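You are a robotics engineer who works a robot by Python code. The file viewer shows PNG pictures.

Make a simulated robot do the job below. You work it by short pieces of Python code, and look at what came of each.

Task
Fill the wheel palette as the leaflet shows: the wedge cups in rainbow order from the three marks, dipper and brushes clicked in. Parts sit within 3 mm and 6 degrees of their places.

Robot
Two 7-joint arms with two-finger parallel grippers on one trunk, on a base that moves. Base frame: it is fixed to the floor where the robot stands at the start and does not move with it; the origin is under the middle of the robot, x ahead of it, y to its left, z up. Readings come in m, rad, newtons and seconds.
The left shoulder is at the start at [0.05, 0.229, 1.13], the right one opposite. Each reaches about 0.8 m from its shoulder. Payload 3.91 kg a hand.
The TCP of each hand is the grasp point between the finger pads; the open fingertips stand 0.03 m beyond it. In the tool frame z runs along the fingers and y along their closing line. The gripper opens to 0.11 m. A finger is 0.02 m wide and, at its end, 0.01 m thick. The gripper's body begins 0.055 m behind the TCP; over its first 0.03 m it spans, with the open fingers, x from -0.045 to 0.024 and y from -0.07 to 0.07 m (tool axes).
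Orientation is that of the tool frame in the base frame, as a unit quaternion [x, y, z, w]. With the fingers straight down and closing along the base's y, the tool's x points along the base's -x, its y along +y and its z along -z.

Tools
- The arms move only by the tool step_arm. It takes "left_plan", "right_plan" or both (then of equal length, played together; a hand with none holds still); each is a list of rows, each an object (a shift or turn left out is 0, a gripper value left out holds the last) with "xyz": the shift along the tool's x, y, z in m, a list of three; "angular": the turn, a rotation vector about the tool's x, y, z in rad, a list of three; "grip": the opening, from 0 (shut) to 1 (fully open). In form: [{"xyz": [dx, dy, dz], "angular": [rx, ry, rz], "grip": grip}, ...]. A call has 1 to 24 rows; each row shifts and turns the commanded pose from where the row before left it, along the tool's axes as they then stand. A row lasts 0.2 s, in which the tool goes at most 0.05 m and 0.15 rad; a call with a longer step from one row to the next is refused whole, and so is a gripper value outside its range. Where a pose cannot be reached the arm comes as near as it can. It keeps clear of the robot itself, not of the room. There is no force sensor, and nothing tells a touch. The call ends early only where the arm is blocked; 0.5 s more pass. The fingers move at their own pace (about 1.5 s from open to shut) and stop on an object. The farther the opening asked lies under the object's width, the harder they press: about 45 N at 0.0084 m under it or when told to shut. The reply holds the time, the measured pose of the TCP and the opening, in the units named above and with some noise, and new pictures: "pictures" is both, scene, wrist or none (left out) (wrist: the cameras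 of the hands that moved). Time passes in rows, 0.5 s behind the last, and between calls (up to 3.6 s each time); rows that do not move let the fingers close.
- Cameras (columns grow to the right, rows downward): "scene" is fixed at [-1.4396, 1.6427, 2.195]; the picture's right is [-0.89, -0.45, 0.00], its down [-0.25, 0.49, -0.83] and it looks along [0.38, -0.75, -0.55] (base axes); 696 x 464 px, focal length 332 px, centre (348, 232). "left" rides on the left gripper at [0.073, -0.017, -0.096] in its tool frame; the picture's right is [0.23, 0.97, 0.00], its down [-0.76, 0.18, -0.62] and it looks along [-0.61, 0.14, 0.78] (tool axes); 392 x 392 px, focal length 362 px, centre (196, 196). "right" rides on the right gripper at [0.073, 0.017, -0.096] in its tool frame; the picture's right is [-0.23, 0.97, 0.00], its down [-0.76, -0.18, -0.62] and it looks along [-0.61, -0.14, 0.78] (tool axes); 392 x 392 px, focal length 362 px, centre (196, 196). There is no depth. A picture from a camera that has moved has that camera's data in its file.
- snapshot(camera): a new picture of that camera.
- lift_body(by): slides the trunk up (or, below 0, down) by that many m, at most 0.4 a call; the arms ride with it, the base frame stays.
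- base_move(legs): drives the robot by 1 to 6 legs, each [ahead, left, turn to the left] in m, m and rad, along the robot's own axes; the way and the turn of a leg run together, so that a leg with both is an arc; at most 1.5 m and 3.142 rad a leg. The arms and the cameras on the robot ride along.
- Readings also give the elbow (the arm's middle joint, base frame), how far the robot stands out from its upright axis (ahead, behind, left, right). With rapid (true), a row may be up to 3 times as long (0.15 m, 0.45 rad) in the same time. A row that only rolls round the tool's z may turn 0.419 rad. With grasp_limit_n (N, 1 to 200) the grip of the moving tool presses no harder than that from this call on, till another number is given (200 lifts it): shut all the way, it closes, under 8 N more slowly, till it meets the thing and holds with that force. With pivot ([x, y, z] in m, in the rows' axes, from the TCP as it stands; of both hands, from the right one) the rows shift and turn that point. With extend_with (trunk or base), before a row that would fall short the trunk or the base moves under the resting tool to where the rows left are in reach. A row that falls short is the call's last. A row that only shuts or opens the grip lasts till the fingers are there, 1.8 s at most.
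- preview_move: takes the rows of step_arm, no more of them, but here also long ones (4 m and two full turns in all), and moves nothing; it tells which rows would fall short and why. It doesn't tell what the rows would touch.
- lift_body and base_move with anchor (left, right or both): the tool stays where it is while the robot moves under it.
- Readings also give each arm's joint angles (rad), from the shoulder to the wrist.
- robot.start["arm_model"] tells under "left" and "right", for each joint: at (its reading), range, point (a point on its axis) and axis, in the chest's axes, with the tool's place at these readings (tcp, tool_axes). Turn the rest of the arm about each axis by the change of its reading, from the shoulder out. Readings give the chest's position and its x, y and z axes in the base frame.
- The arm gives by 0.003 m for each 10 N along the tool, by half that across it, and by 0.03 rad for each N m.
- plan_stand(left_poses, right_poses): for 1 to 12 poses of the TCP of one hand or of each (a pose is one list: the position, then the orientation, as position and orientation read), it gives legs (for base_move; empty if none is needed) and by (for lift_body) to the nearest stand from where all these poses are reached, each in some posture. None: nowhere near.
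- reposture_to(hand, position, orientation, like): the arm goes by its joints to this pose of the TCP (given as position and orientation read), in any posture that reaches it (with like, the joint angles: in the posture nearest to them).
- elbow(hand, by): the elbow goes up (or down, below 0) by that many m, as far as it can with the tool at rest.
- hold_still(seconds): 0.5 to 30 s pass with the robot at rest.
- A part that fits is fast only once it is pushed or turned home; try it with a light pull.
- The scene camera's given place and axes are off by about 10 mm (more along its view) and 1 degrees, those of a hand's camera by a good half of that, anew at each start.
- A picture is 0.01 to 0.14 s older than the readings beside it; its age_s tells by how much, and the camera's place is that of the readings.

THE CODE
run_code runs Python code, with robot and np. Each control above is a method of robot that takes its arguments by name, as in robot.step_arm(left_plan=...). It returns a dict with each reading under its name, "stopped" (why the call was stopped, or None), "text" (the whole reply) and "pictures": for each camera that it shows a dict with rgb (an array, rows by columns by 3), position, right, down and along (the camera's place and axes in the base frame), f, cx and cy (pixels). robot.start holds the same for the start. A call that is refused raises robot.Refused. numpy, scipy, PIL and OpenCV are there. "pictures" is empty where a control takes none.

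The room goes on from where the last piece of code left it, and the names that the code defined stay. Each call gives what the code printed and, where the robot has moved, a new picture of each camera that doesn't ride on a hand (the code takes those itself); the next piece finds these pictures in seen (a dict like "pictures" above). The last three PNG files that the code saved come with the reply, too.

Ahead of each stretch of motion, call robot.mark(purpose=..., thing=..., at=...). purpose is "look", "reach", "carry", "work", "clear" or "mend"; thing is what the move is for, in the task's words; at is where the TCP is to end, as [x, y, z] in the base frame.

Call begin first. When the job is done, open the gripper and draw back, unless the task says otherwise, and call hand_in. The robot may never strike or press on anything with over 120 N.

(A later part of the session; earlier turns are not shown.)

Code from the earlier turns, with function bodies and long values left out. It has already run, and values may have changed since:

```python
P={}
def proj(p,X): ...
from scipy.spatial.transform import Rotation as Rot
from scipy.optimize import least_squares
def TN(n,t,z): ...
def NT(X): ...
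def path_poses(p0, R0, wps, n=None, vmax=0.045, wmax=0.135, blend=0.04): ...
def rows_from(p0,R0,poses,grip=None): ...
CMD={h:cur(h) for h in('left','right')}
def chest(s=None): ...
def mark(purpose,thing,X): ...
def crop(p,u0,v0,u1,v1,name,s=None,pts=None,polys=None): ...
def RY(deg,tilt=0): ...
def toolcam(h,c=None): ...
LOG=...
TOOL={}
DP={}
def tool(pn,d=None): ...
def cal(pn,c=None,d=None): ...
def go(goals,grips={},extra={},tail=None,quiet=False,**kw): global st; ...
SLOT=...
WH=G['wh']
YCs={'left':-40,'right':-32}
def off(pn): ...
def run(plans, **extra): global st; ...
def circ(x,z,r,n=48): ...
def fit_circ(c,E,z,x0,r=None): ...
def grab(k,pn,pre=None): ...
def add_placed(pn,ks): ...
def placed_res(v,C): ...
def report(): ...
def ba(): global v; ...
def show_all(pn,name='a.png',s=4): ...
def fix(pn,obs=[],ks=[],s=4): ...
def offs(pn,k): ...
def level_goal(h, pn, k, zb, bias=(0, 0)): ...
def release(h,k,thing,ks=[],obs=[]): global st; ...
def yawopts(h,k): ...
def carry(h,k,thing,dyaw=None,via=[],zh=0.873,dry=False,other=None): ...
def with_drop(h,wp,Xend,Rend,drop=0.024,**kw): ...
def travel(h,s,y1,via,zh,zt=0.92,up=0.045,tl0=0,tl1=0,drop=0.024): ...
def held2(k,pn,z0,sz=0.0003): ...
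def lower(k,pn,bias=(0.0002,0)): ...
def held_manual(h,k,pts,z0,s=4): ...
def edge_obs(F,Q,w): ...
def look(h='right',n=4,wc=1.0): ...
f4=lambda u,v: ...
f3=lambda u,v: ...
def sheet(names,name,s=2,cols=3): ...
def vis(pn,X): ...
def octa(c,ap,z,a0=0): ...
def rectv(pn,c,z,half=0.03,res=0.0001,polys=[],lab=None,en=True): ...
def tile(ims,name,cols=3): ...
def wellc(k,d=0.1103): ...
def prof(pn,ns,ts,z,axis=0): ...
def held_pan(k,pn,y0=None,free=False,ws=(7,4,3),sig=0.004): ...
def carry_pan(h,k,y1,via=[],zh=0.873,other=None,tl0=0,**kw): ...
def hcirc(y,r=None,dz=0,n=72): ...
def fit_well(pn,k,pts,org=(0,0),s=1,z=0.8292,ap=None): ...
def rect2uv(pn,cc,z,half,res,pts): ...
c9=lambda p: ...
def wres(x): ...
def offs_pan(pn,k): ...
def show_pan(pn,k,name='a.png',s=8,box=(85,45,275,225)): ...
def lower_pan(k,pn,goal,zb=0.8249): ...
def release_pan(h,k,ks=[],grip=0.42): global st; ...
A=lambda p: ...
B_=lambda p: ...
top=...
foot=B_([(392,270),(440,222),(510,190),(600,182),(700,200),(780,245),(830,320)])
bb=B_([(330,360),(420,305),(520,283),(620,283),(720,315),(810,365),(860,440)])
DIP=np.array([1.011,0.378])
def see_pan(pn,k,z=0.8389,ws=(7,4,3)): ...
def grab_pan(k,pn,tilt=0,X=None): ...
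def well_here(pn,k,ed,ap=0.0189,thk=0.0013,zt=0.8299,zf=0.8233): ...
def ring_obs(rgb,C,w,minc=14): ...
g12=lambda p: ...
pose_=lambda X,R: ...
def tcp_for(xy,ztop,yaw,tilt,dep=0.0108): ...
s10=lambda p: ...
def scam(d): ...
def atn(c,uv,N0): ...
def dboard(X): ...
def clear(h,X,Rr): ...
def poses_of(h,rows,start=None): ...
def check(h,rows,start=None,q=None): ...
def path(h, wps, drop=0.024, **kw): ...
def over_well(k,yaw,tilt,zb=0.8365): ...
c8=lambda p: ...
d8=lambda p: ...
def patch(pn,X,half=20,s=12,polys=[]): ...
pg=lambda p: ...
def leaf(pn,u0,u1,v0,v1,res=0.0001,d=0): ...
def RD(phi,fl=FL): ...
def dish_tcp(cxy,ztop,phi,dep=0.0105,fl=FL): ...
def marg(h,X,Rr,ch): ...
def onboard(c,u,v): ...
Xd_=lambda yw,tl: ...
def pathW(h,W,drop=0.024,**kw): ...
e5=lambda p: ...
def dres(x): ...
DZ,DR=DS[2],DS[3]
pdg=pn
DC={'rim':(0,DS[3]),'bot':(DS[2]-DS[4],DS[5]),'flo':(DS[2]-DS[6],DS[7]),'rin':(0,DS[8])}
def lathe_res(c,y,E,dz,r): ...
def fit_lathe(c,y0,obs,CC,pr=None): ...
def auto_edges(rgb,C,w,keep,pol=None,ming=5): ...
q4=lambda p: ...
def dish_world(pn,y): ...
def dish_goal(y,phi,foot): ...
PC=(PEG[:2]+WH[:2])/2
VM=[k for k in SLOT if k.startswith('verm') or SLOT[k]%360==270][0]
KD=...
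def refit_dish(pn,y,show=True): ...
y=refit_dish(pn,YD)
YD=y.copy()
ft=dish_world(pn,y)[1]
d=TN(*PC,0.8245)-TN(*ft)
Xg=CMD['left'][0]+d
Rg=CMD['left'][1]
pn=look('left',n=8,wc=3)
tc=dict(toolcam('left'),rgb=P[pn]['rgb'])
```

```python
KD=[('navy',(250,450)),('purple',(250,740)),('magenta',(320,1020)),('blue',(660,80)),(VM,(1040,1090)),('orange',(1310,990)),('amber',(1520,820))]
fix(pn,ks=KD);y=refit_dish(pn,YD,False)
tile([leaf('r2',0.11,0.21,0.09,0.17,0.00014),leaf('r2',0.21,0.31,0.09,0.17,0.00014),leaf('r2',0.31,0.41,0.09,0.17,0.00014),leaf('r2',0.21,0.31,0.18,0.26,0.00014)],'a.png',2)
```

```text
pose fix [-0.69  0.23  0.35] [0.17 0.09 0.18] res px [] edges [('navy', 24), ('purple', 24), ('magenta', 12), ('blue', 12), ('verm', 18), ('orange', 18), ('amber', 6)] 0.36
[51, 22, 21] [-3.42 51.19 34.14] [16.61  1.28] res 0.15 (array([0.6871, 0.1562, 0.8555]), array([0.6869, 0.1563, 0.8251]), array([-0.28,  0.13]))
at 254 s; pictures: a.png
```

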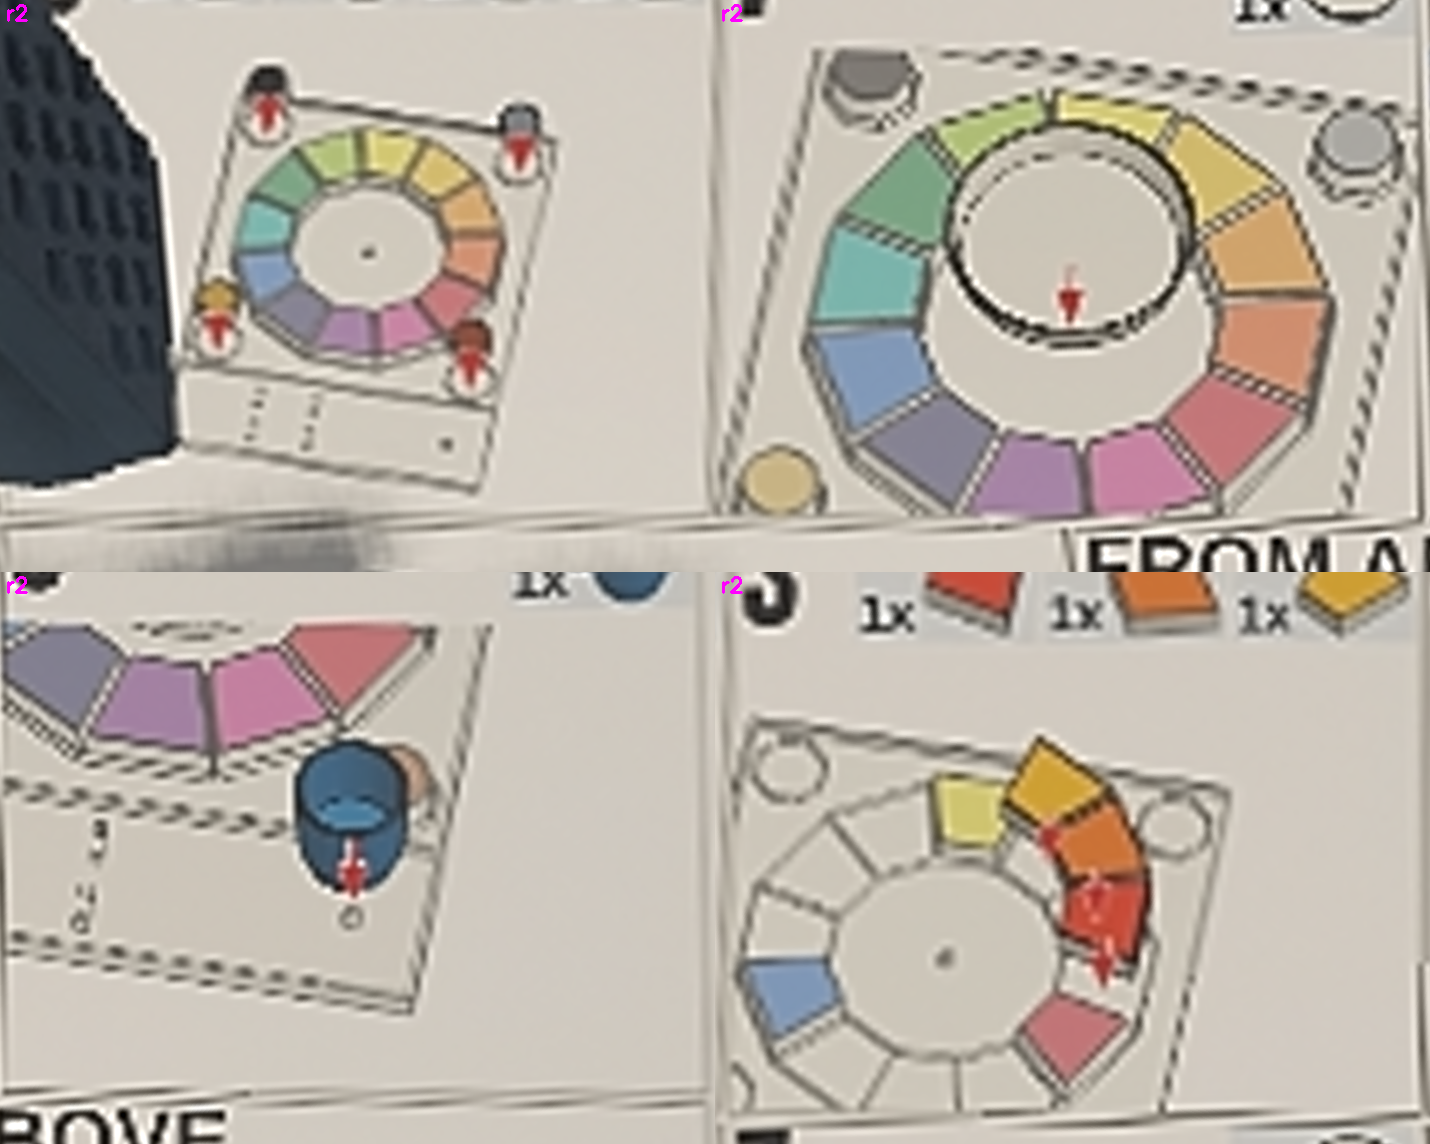

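```python
mark('clear','mixing dish',CMD['left'][0]+[0,0,0.02])
st=robot.step_arm(left_plan=[{'grip':0.075}])
pn=look('left',n=8,wc=3);fix(pn,ks=KD);y=refit_dish(pn,y);print(st['left_grip_width']);pds=pn
```

```text
l49 pic [-0.5 -1.4 -0.9] [ 0.02 -0.26  0.02] read [ 1.  -0.5 -0.4] [ 0.07 -0.31  0.19]
pose fix [-0.52  0.62 -0.7 ] [0.2  0.07 0.12] res px [] edges [('navy', 24), ('purple', 18), ('magenta', 24), ('blue', 12), ('verm', 12), ('orange', 18), ('amber', 6)] 0.55
[49, 22, 19] [-3.54 50.87 33.16] [16.47  1.34] res 0.15 (array([0.6871, 0.1564, 0.8552]), array([0.6871, 0.1565, 0.8248]), array([-0.08,  0.18]))
0.0092
at 255 s; pictures: scene, b.png
```

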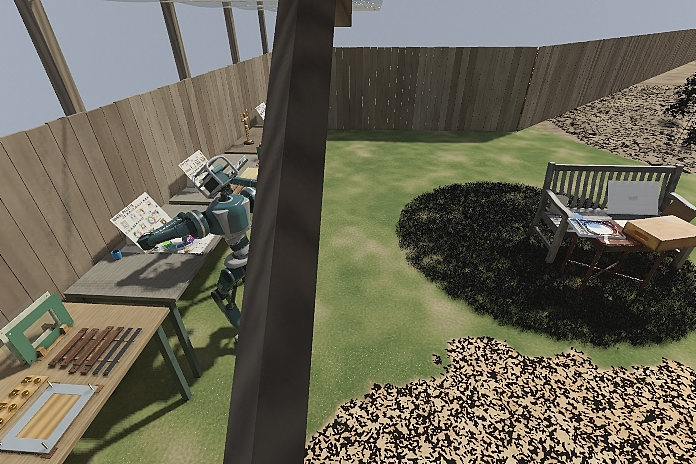

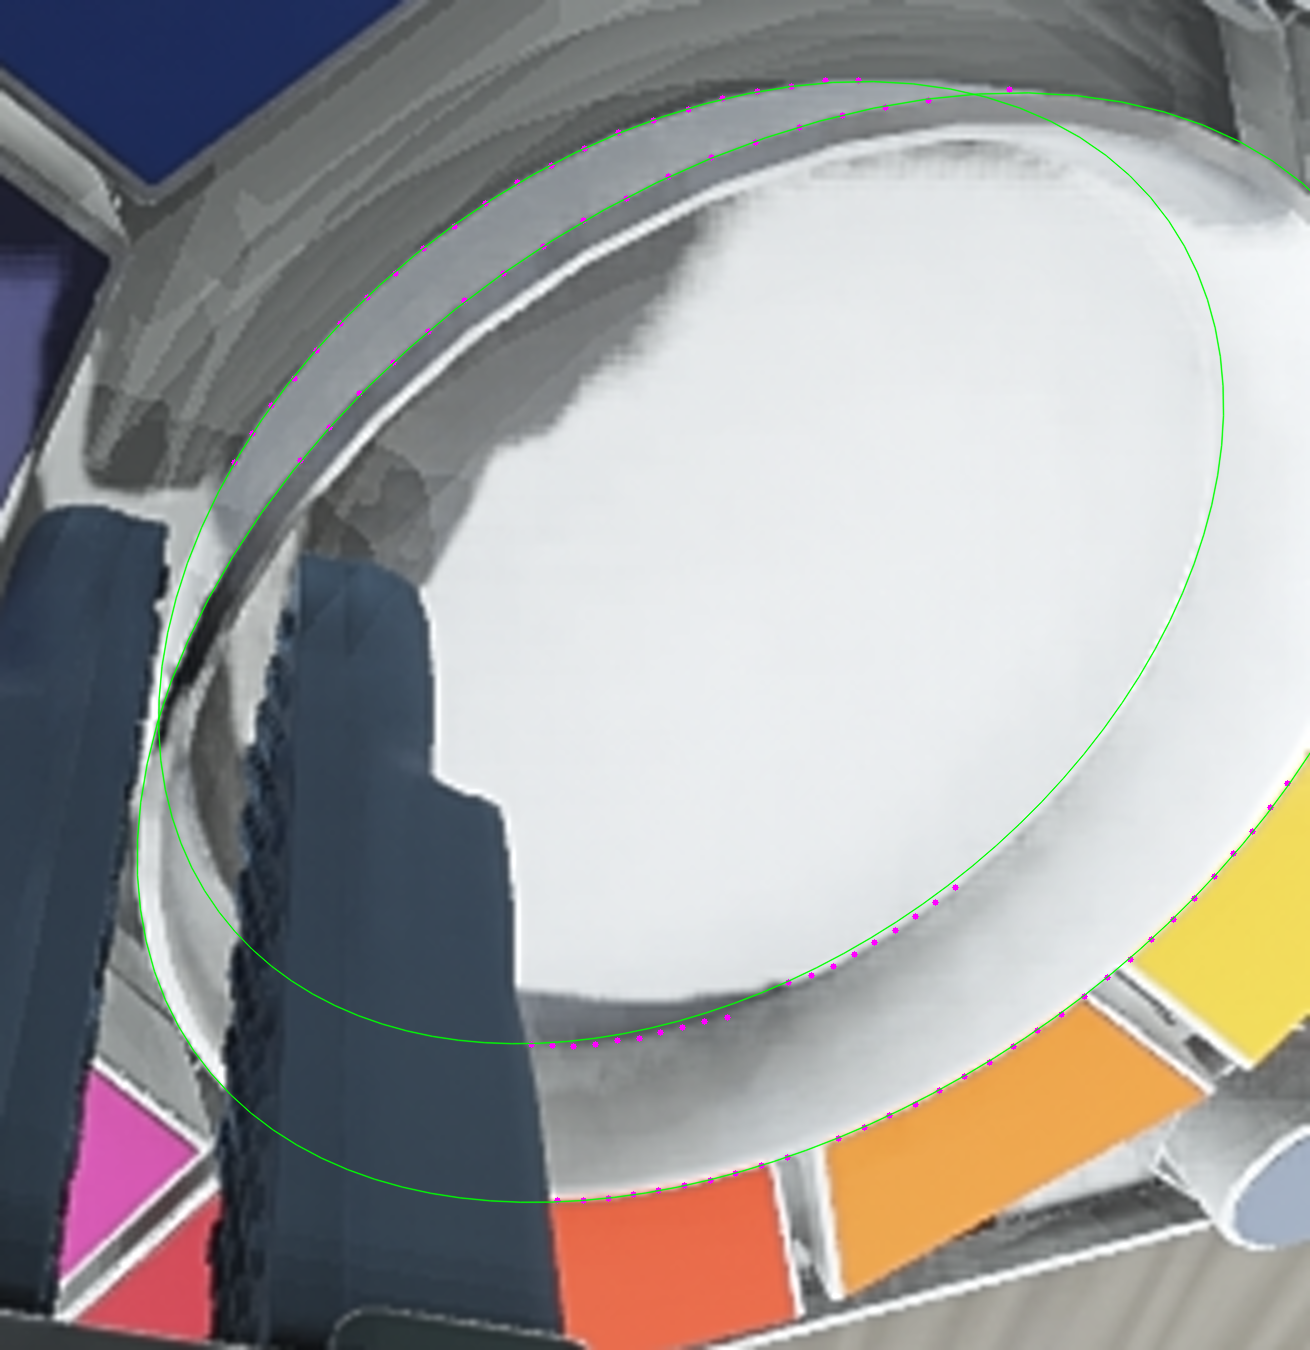

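```python
dX,dR=off(pn);X0,R0=CMD['left'];Rp=RY(-90);Xp_=TN(*WH[:2],0.8399+0.03-0.005)+dX
W=[(X0+R0.apply([0,0,-0.026]),R0),(TN(WH[0]-0.01,WH[1]+0.003,0.897)+dX,Rp),(Xp_+[0,0,0.009],Rp)]
rows=rows_from(X0,R0,path_poses(X0,R0,W,vmax=0.025,wmax=0.142,blend=0.012)+[(Xp_+[0,0,0.004],Rp),(Xp_,Rp)])
print([NT(X+Rr.apply([0,-0.006,0.03])).round(3).tolist() for X,Rr in poses_of('left',rows)])
mark('work','mixing dish',Xp_);run({'left':(rows,(Xp_,Rp))});YCs['left']=-90
pn=look('left',n=6,wc=3);c=cal(pn)
crop(c,0,0,392,300,'a.png',4,polys=[proj(c,circ(WH,0.8552,DR,96))])
```

```text
[[0.631, 0.175, 0.857], [0.636, 0.173, 0.868], [0.651, 0.167, 0.868], [0.666, 0.161, 0.867], [0.678, 0.157, 0.854], [0.681, 0.156, 0.845], [0.681, 0.156, 0.84], [0.681, 0.156, 0.836]]
left NT [0.6873 0.1562 0.8692] err [-0.2058 -0.1135  3.3287] rot err [ 0.1  -0.06 -0.07] w 0.0092 j [1.162, 0.761, -1.276, 1.81, 1.288, -1.646, 0.023] elb [0.6755 0.457  1.0425]
t 256.5 stopped None chest z 1.1316
l50 pic [-0.1 -0.2  2.4] [ 0.08 -0.07 -0.03] read [-0.2 -0.   3.3] [ 0.06 -0.1  -0.07]
at 257 s; pictures: scene, a.png
```

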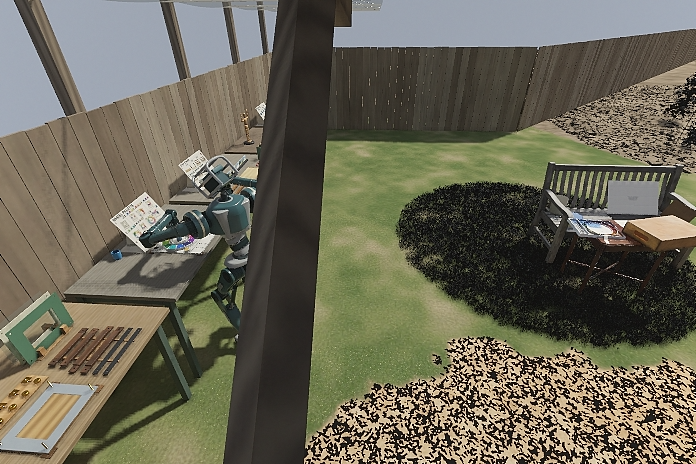

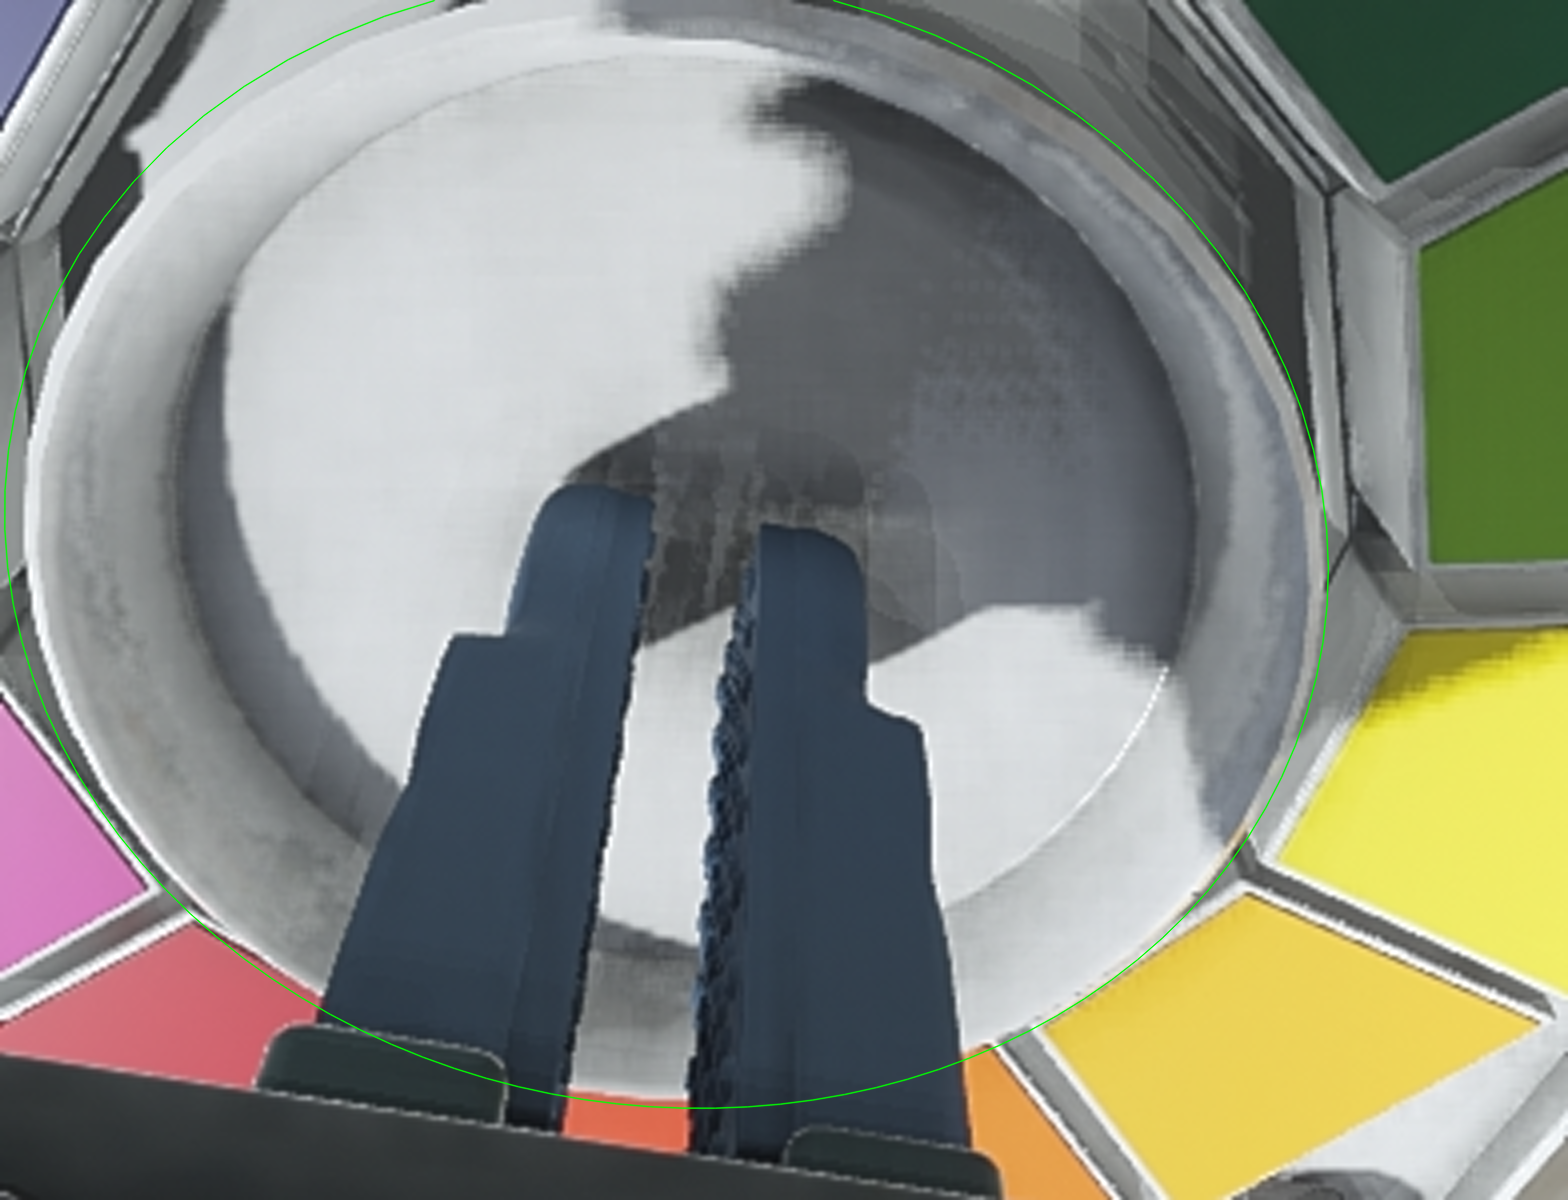

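```python
LOG[pn].pop('cmd');TOOL.pop(pn,None)
fix(pn,ks=[('green',(1420,60)),('lime',(1500,400)),('yellow',(1480,800)),('amber',(1280,1040)),('magenta',(50,850)),('red',(170,1000))])
tc=dict(toolcam('left'),rgb=P[pn]['rgb']);Xp,Rt=tool(pn);print(NT(Xp));y=np.r_[Rt.T@(TN(*WH[:2],0.8545)-Xp),0,0]
keep=lambda q:not(60<q[0]<250 and q[1]>110)
for w in(6,3,1.6):
    pj=lambda k:proj(tc,hcirc(y,DC[k][1],DC[k][0],120))
    obs=[('rim',auto_edges(tc['rgb'],pj('rim'),w,lambda q:keep(q) and q[1]>30,ming=5)),('flo',auto_edges(tc['rgb'],pj('flo'),w,lambda q:keep(q) and(q[0]>230 or q[1]>90),ming=2.5))]
    y,e,cov=fit_lathe(tc,y,obs,DC)
print(e,dish_world(pn,y));crop(tc,0,0,392,300,'a.png',4,polys=[pj('rim'),pj('flo')],pts=np.vstack([E for k,E in obs]))
```

```text
pose fix [-0.32  0.76 -0.3 ] [ 0.07  0.13 -0.02] res px [] edges [('green', 12), ('lime', 18), ('yellow', 18), ('amber', 24), ('magenta', 12), ('red', 12)] 0.33
[0.687  0.1569 0.8685]
0.23686719232707532 (array([0.6872, 0.1562, 0.8545]), array([0.6872, 0.1561, 0.824 ]), array([-0.15, -0.24]))
at 257 s; pictures: a.png
```

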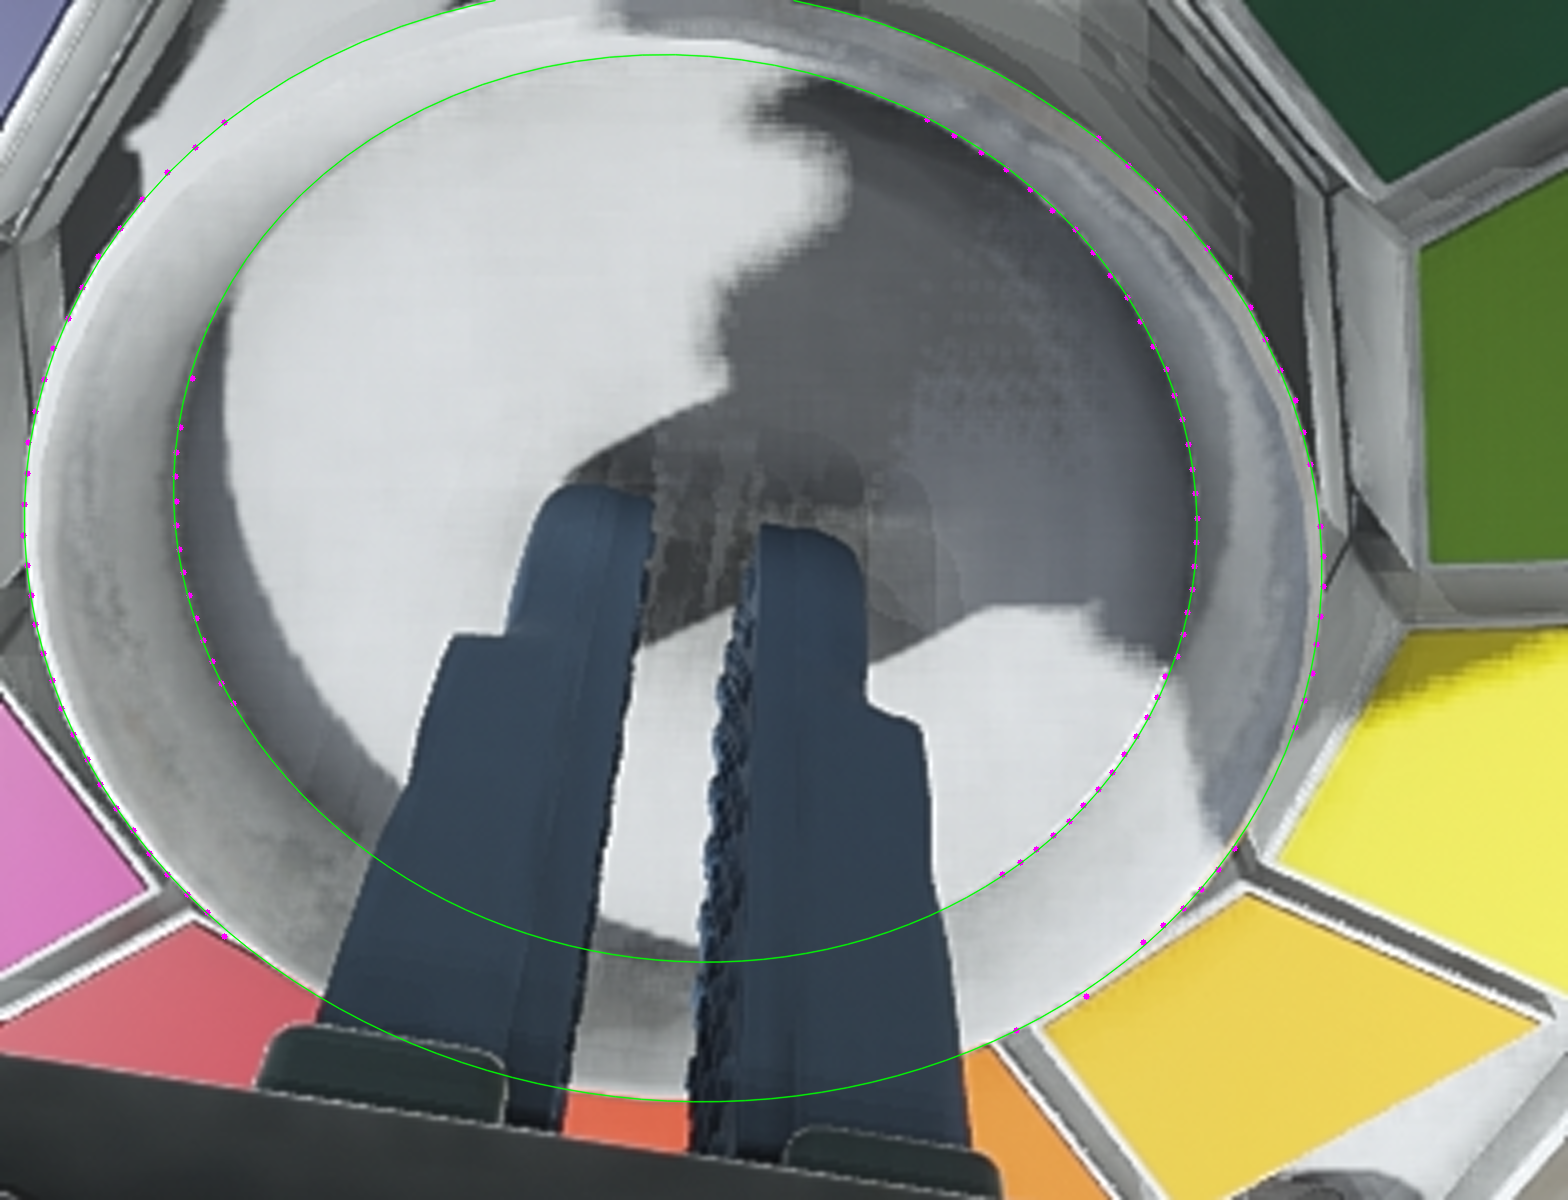

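```python
c=cal('l38');print('foot',fit_circ(c,q4([(330,935),(370,908),(420,899),(480,908),(530,937),(560,975)]),0.8207,[1.011,0.378,0.0186]),'body',fit_circ(c,q4([(290,975),(340,948),(400,940),(470,955),(530,990),(570,1035)]),0.835,[1.011,0.378,0.0234]))
def dip_tcp(xy,ztop,yaw,tilt): return TN(*xy,ztop)-RY(yaw,tilt).apply([-0.003,0,0])
YW,TL=-58,30;Xg=NT(dip_tcp(DIP,0.877,YW,TL));u=np.array([np.cos(np.radians(YW)),np.sin(np.radians(YW))]);Xh=np.r_[Xg[:2]-0.05*u,Xg[2]+0.012]
X0=NT(CMD['left'][0])
W=[(TN(*X0[:2],0.905),RY(-90)),(TN(0.80,0.40,0.925),RY(-72,15)),(TN(*(Xh[:2]-0.045*u),0.905),RY(YW,TL-2)),(TN(*Xh),RY(YW,TL))]
rows,end,ok=pathW('left',W,drop=0);print([round(clear('left',*p)[0],3) for p in poses_of('left',rows)],clear('left',TN(*Xg),RY(YW,TL)),marg('left',TN(*Xg),RY(YW,TL),chest()))
assert ok
rows[2]['grip']=0.72
mark('reach','dipper',TN(*Xg));run({'left':(rows,end)});YCs['left']=YW
pn=look('left',n=6);c=cal(pn)
crop(c,0,0,392,300,'a.png',4,polys=[proj(c,circ(DIP,z,r)) for z,r in[(0.8207,0.0186),(0.835,0.0234),(0.877,0.0257)]])
```

```text
foot (array([1.0134, 0.3763, 0.0194]), np.float64(0.047760441193369155)) body (array([1.0121, 0.3762, 0.0232]), np.float64(0.13717085625140035))
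rows 13 leaflet 0.068 fence 0.099 forearm 0.151 joint margin 0.40 q [ 1.18  1.19 -1.23  0.92  1.85 -1.08 -0.82]
every row is in reach
[np.float64(0.145), np.float64(0.137), np.float64(0.122), np.float64(0.106), np.float64(0.09), np.float64(0.088), np.float64(0.097), np.float64(0.109), np.float64(0.115), np.float64(0.109), np.float64(0.105), np.float64(0.083), np.float64(0.068)] (np.float64(0.033723037492277494), np.float64(0.07232068087279919)) 0.34(0.7,-0.9)
left NT [0.9847 0.4225 0.8893] err [1.4853 0.4865 1.8   ] rot err [0.19 0.15 0.09] w 0.0793 j [1.094, 1.173, -1.075, 0.92, 1.763, -1.117, -0.801] elb [0.6425 0.5727 1.08  ]
t 259.5 stopped None chest z 1.1307
l51 pic [-0.1  0.7 -0.3] [0.21 0.05 0.23] read [ 1.6 -0.1  1.8] [0.23 0.06 0.09]
at 260 s; pictures: scene, a.png
```

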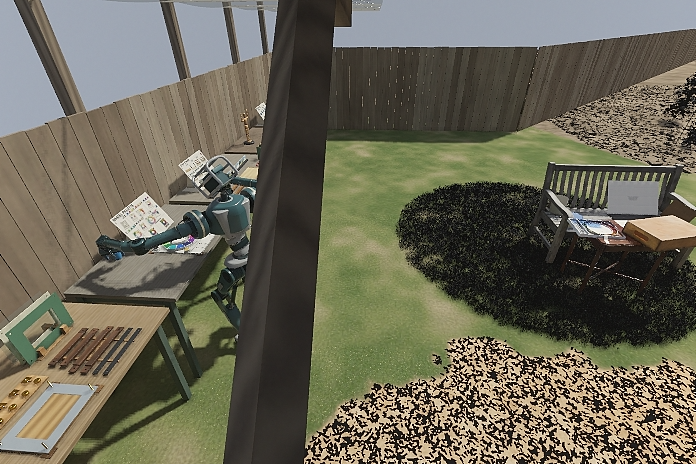

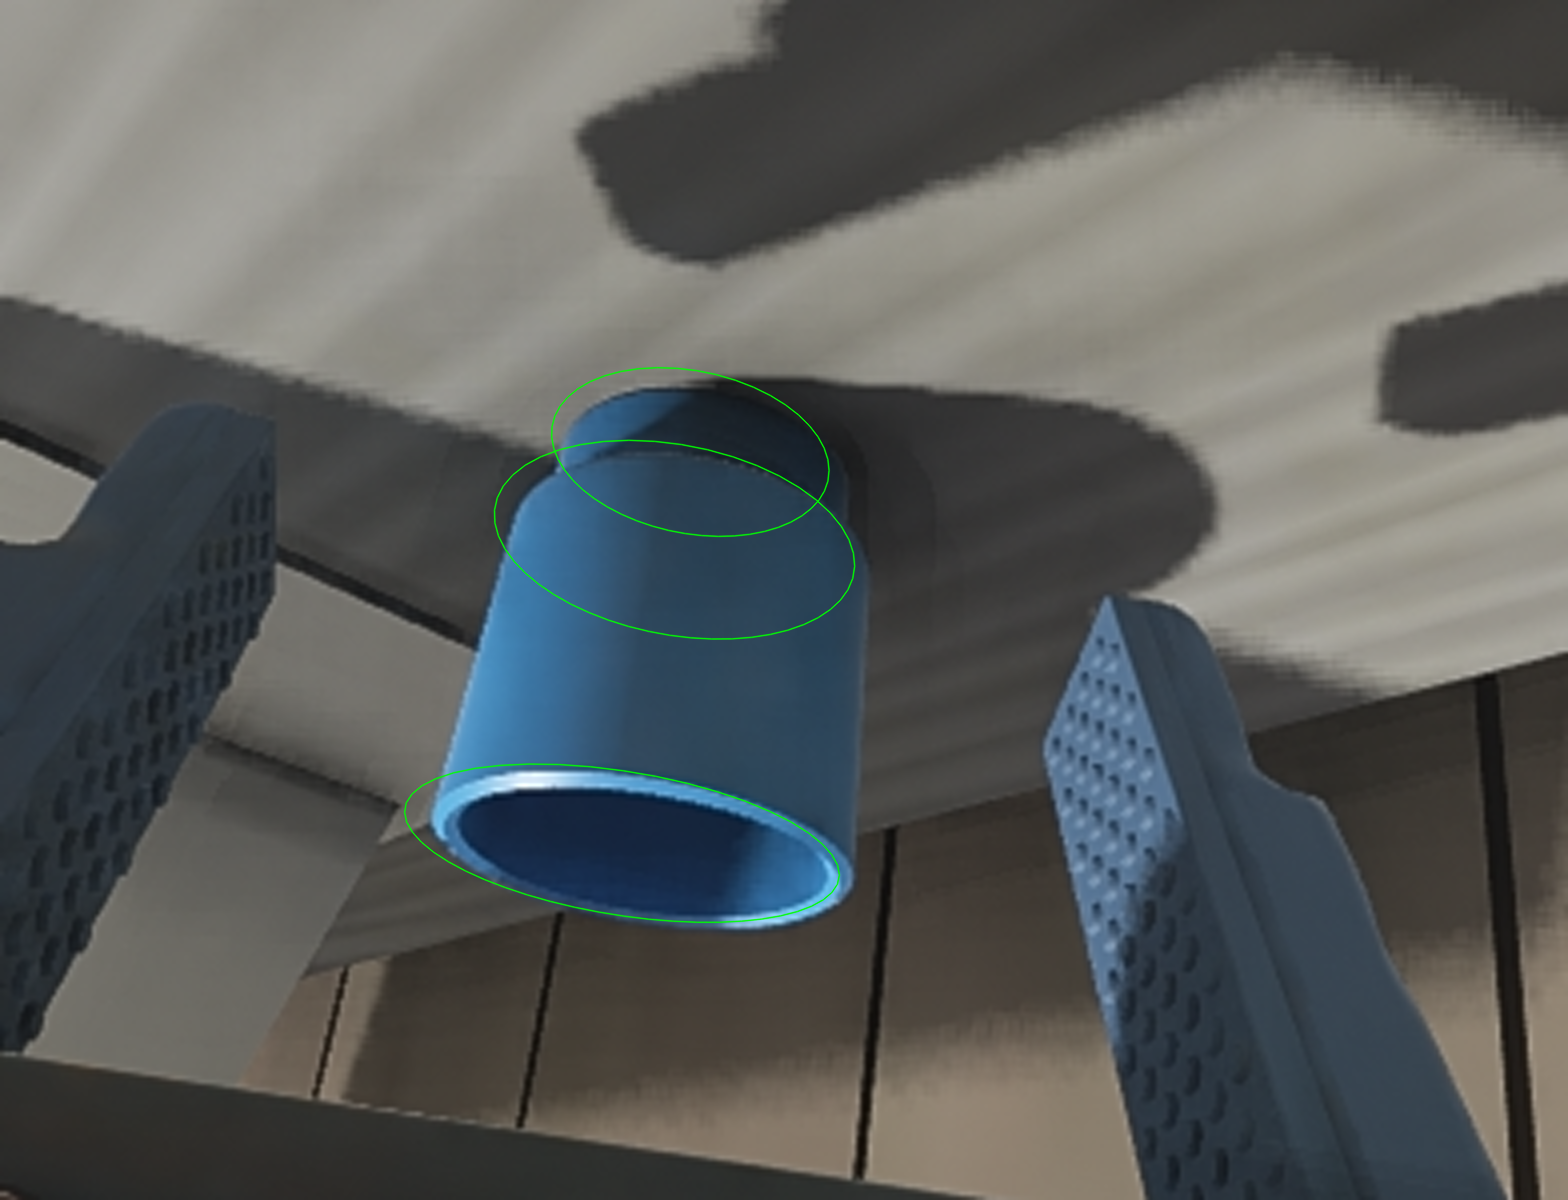

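```python
crop(c,95,85,230,240,'b.png',9)
t51=q4([(432,822),(455,789),(520,770),(600,770),(700,786),(790,822),(845,862),(851,890),(815,919),(750,930),(650,920),(530,893),(460,860)])
i51=q4([(460,815),(490,794),(560,787),(650,793),(740,815),(805,850),(826,882),(800,907),(740,917),(640,907),(540,884),(480,853)])
f51=q4([(566,432),(590,406),(640,390),(700,388),(770,405),(825,440)])
b51=q4([(520,505),(550,476),(600,456),(660,450),(730,459),(790,482),(845,525)])
f38=q4([(330,935),(370,908),(420,899),(480,908),(530,937),(560,975)]);b38=q4([(290,975),(340,948),(400,940),(470,955),(530,990),(570,1035)])
VV=[('l51',dict(top=t51,foot=f51,bb=b51,rin=i51)),('l12',dict(top=top,foot=foot,bb=bb)),('l38',dict(foot=f38,bb=b38))]
def pres(x):
    r=[];S=dict(top=(x[2],x[3]),bb=(x[4],x[5]),foot=(0.8207,x[6]),rin=(x[2],x[7]))
    for j,(p_,sets) in enumerate(VV):
        c_=dict(cal(p_));c_['position']=c_['position']+x[8+3*j:11+3*j]
        for k,E in sets.items():r+=list(lathe_res(c_,np.r_[TN(*x[:2],S[k][0]),0,0],E,0,S[k][1]))
    return np.array(r)
o=least_squares(lambda x:np.r_[pres(x)/0.4,x[8:]/0.0008],[1.013,0.376,0.877,0.025,0.835,0.0234,0.019,0.0225]+[0]*9,x_scale=0.001,loss='soft_l1');x=o.x;print(x[:8].round(5),(x[8:]*1000).round(1),np.abs(pres(x)).mean())
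DPS=x.copy();DP[pn]=np.r_[x[8:11],0,0,0];c=cal(pn)
crop(c,95,85,230,240,'a.png',9,polys=[proj(c,circ(x,z,r)) for z,r in[(0.8207,x[6]),(x[4],x[5]),(x[2],x[3]),(x[2],x[7])]])
```

```text
[1.014  0.376  0.8761 0.0258 0.8331 0.0232 0.0197 0.0223] [-1.5 -0.3  0.3  0.9 -0.1  0.5  0.1  0.3  0. ] 0.36566792605066833
at 260 s; pictures: b.png, a.png
```

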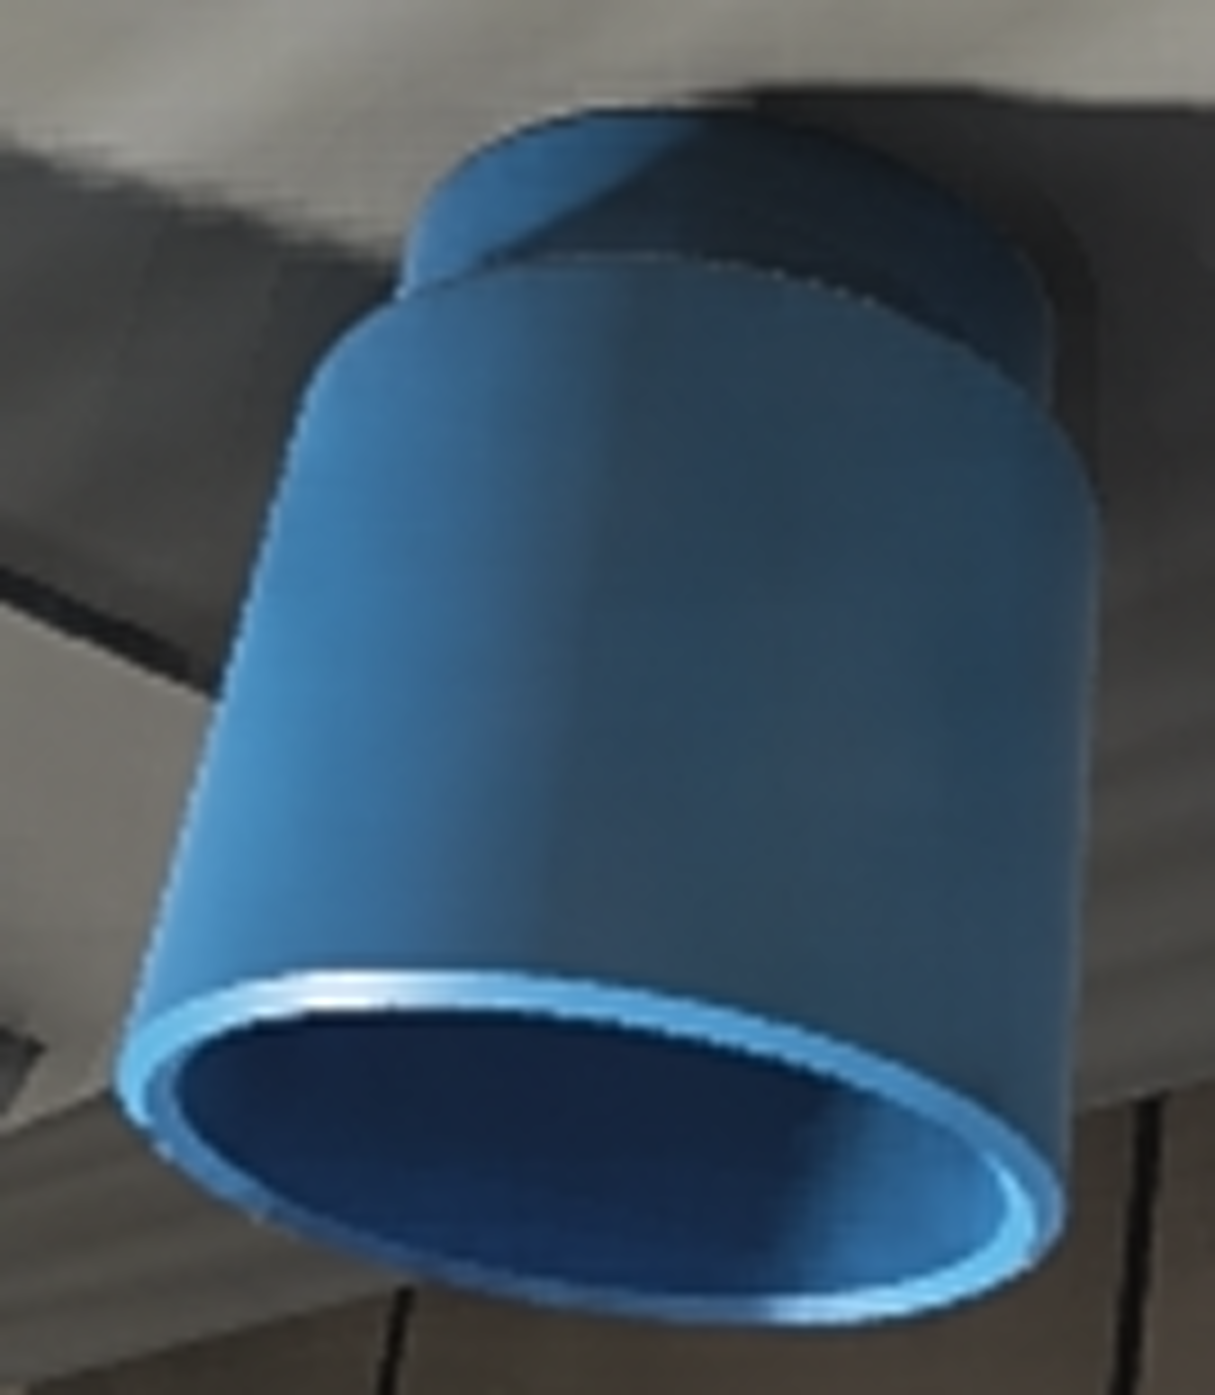

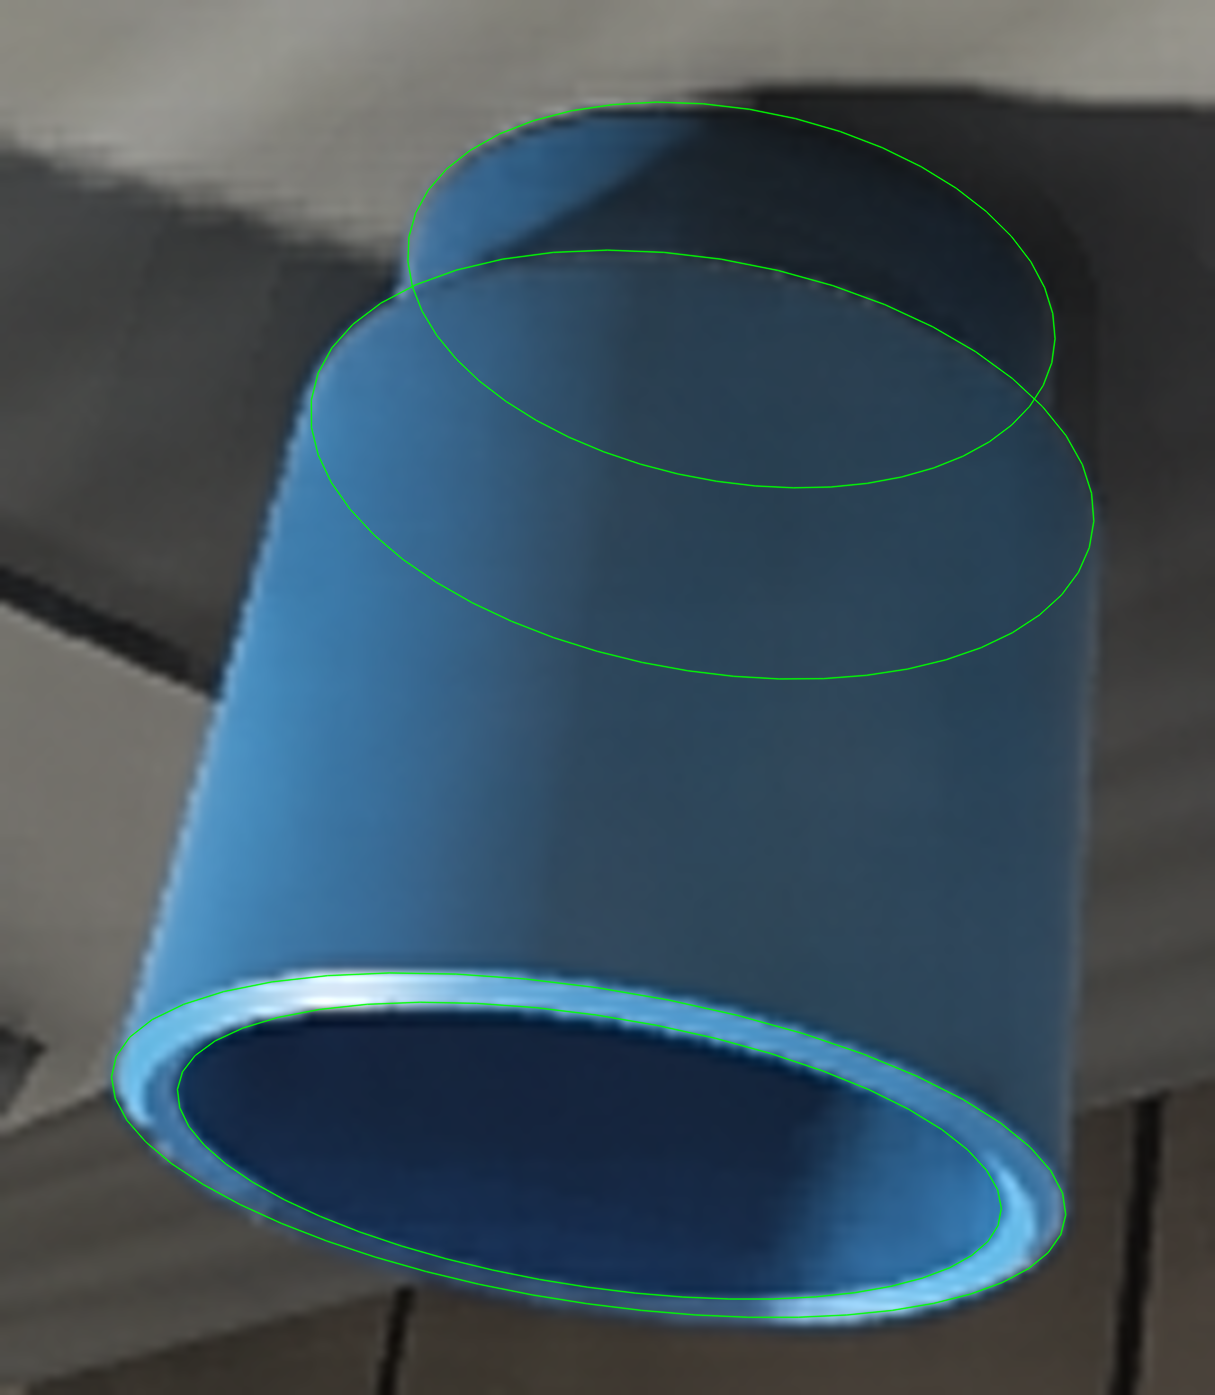

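```python
DIP=DPS[:2].copy();DPH=DPS[2]-0.8207
PCc={'top':(0,DPS[3]),'rin':(0,DPS[7]),'bb':(DPS[2]-DPS[4],DPS[5]),'foot':(DPH,DPS[6])}
dX,dR=off(pn);Rg=RY(YW,TL);Xg=TN(*DIP,DPS[2])-Rg.apply([-0.002,0,0.001]);print(NT(Xg),clear('left',Xg,Rg))
go({'left':[(Xg+dX,dR*Rg)]},vmax=0.02,tail={'left':[{'grip':0.0}]},extra=dict(grasp_limit_n=40))
pn=look('left',n=8,wc=2);ppg=pn;c=cal(pn)
crop(c,0,0,392,300,'a.png',4,polys=[proj(c,circ(DIP,DPS[2]-dz,r)) for dz,r in PCc.values()])
```

```text
[1.0128 0.3779 0.876 ] (np.float64(0.033242966561106445), np.float64(0.06914689578414013))
left NT [1.0133 0.3769 0.876 ] err [-0.6142 -1.0817  0.3683] rot err [-0.13 -0.5   0.02] w 0.0507 j [1.176, 0.958, -1.068, 0.658, 1.693, -1.127, -0.866] elb [0.6647 0.5095 1.0661]
t 262.0 stopped None chest z 1.1307
l52 pic [-1.9 -1.2  1. ] [-0.22 -0.37  0.09] read [-1.  -0.8  0.4] [-0.31 -0.41  0.02]
at 262 s; pictures: scene, a.png
```

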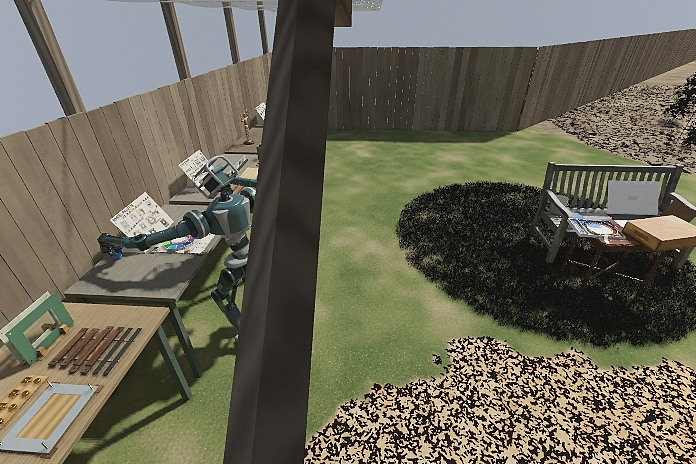

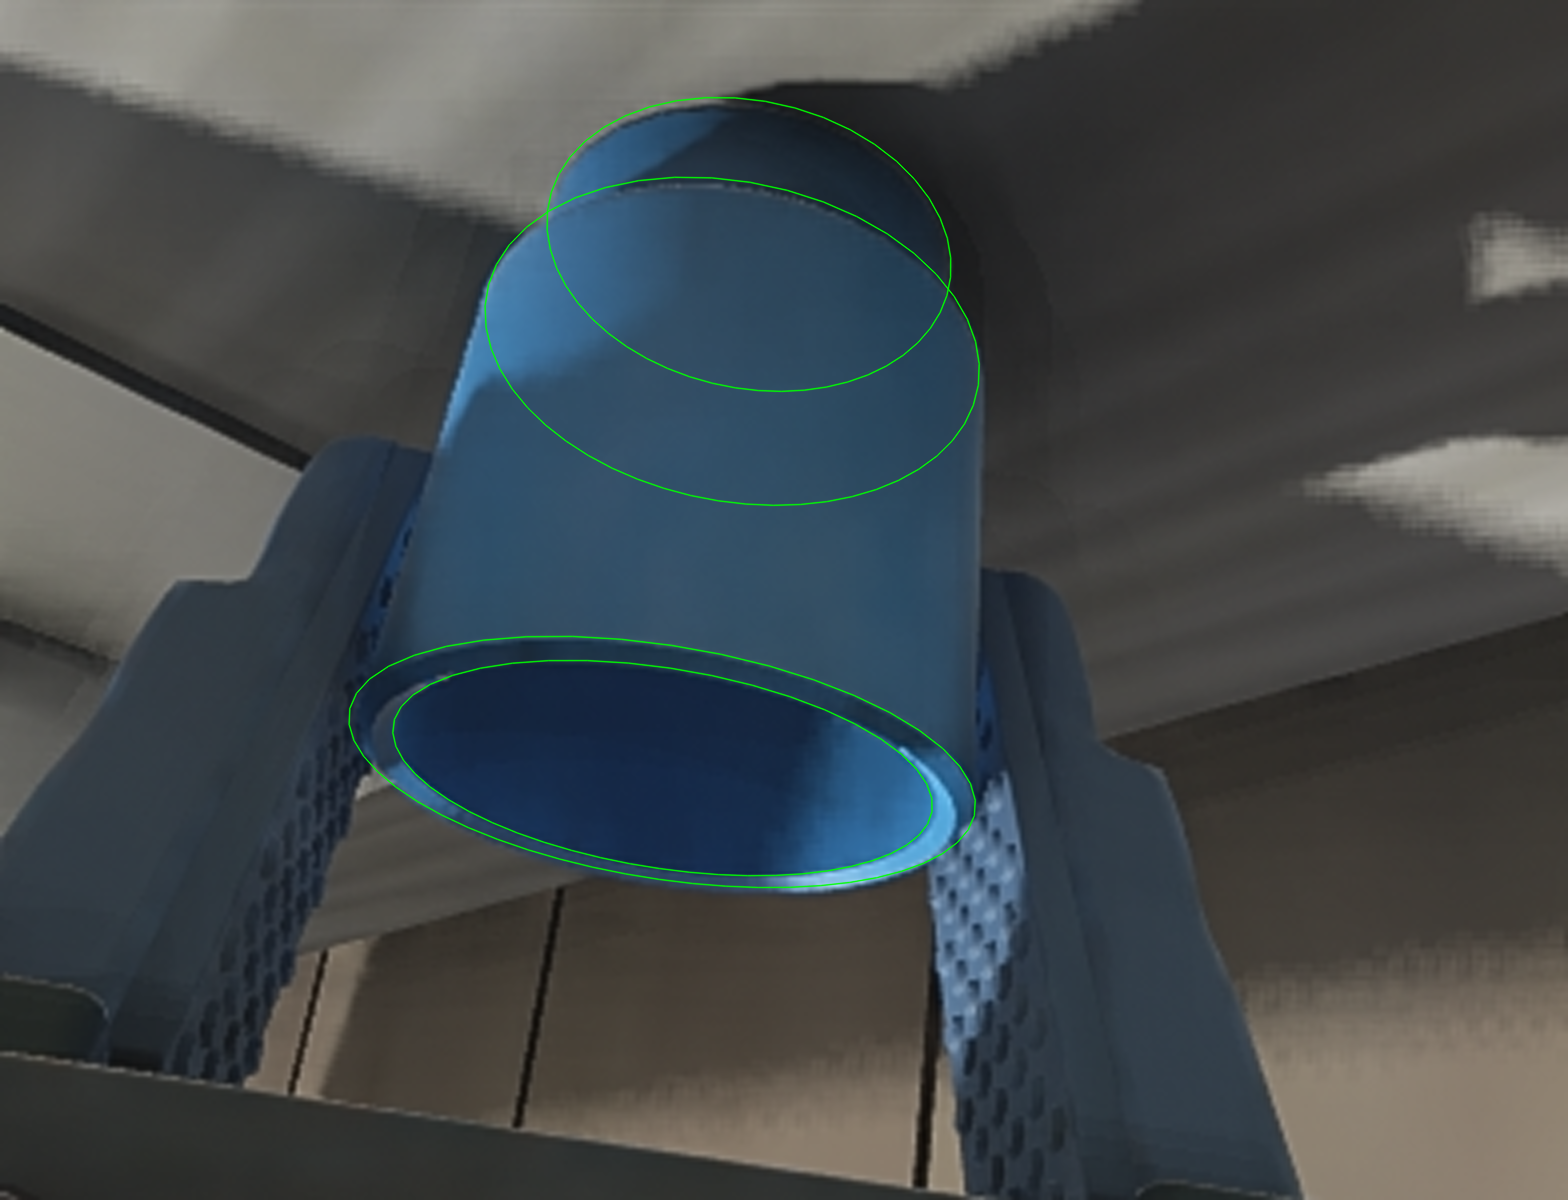

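```python
def blue(pn):
    a=P[pn]['rgb'].astype(float);return np.repeat((a[...,2]-a[...,0])[...,None]*2,3,2)
def dip_obs(pn,c,y,w):
    pj=lambda k:proj(c,hcirc(y,PCc[k][1],PCc[k][0],96));rgb=P[pn]['rgb'];T=pj('top');F=pj('foot');Bb=pj('bb');I=pj('rin')
    def upper(C,m=2):
        d=C-C.mean(0);return lambda q:(q[1]-C[:,1].mean())-0.2*(q[0]-C[:,0].mean())<-m
    lower=lambda C:(lambda q:not upper(C,-5)(q))
    return [('foot',auto_edges(blue(pn),F,w,upper(F,6),pol=-1,ming=4)),('bb',auto_edges(rgb,Bb,w,upper(Bb,6),pol=-1,ming=3)),
            ('top',np.vstack([auto_edges(rgb,T,w,upper(T,4),ming=3),auto_edges(blue(pn),T,w,lower(T),pol=-1,ming=5)])),('rin',auto_edges(rgb,I,w,lambda q:True,pol=1,ming=3))]
tc=dict(toolcam('left'),rgb=P[pn]['rgb']);Xp,Rt=tool(pn);Rl=Rot.from_matrix(Rt).inv()*RY(YW);y=np.r_[Rt.T@(TN(*DIP,DPS[2])-Xp),Rl.as_rotvec()[:2]];yl=y.copy();print((y[:3]*1000).round(2),np.degrees(y[3:]))
for w in(3.5,2):
    obs=dip_obs(pn,tc,y,w);y,e,cov=fit_lathe(tc,y,obs,PCc)
    print([len(E) for k,E in obs],(y[:3]*1000).round(2),np.degrees(y[3:]).round(2),e)
def dip_world(pn,y):
    Xp,Rt=tool(pn);nz=Rt@Rot.from_rotvec([y[3],y[4],0]).apply([0,0,1]);top=Rt@y[:3]+Xp;return NT(top),NT(top+DPH*nz),np.degrees(NT(nz)[:2]).round(2)
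print(dip_world(pn,y))
crop(tc,75,10,260,235,'a.png',6,polys=[proj(tc,hcirc(y,r,dz)) for dz,r in PCc.values()],pts=np.vstack([E for k,E in obs]))
```

```text
[-1.08 -0.2   0.48] [ 0.0656 30.4291]
[41, 36, 83, 89] [-1.66  0.06  0.88] [ 0.13 30.12] 0.33441422676696136
[41, 36, 80, 88] [-1.67  0.06  0.88] [ 0.15 30.12] 0.3098647397728593
(array([1.0146, 0.3756, 0.8761]), array([1.0147, 0.3753, 0.8207]), array([ 0.12, -0.29]))
at 262 s; pictures: a.png
```

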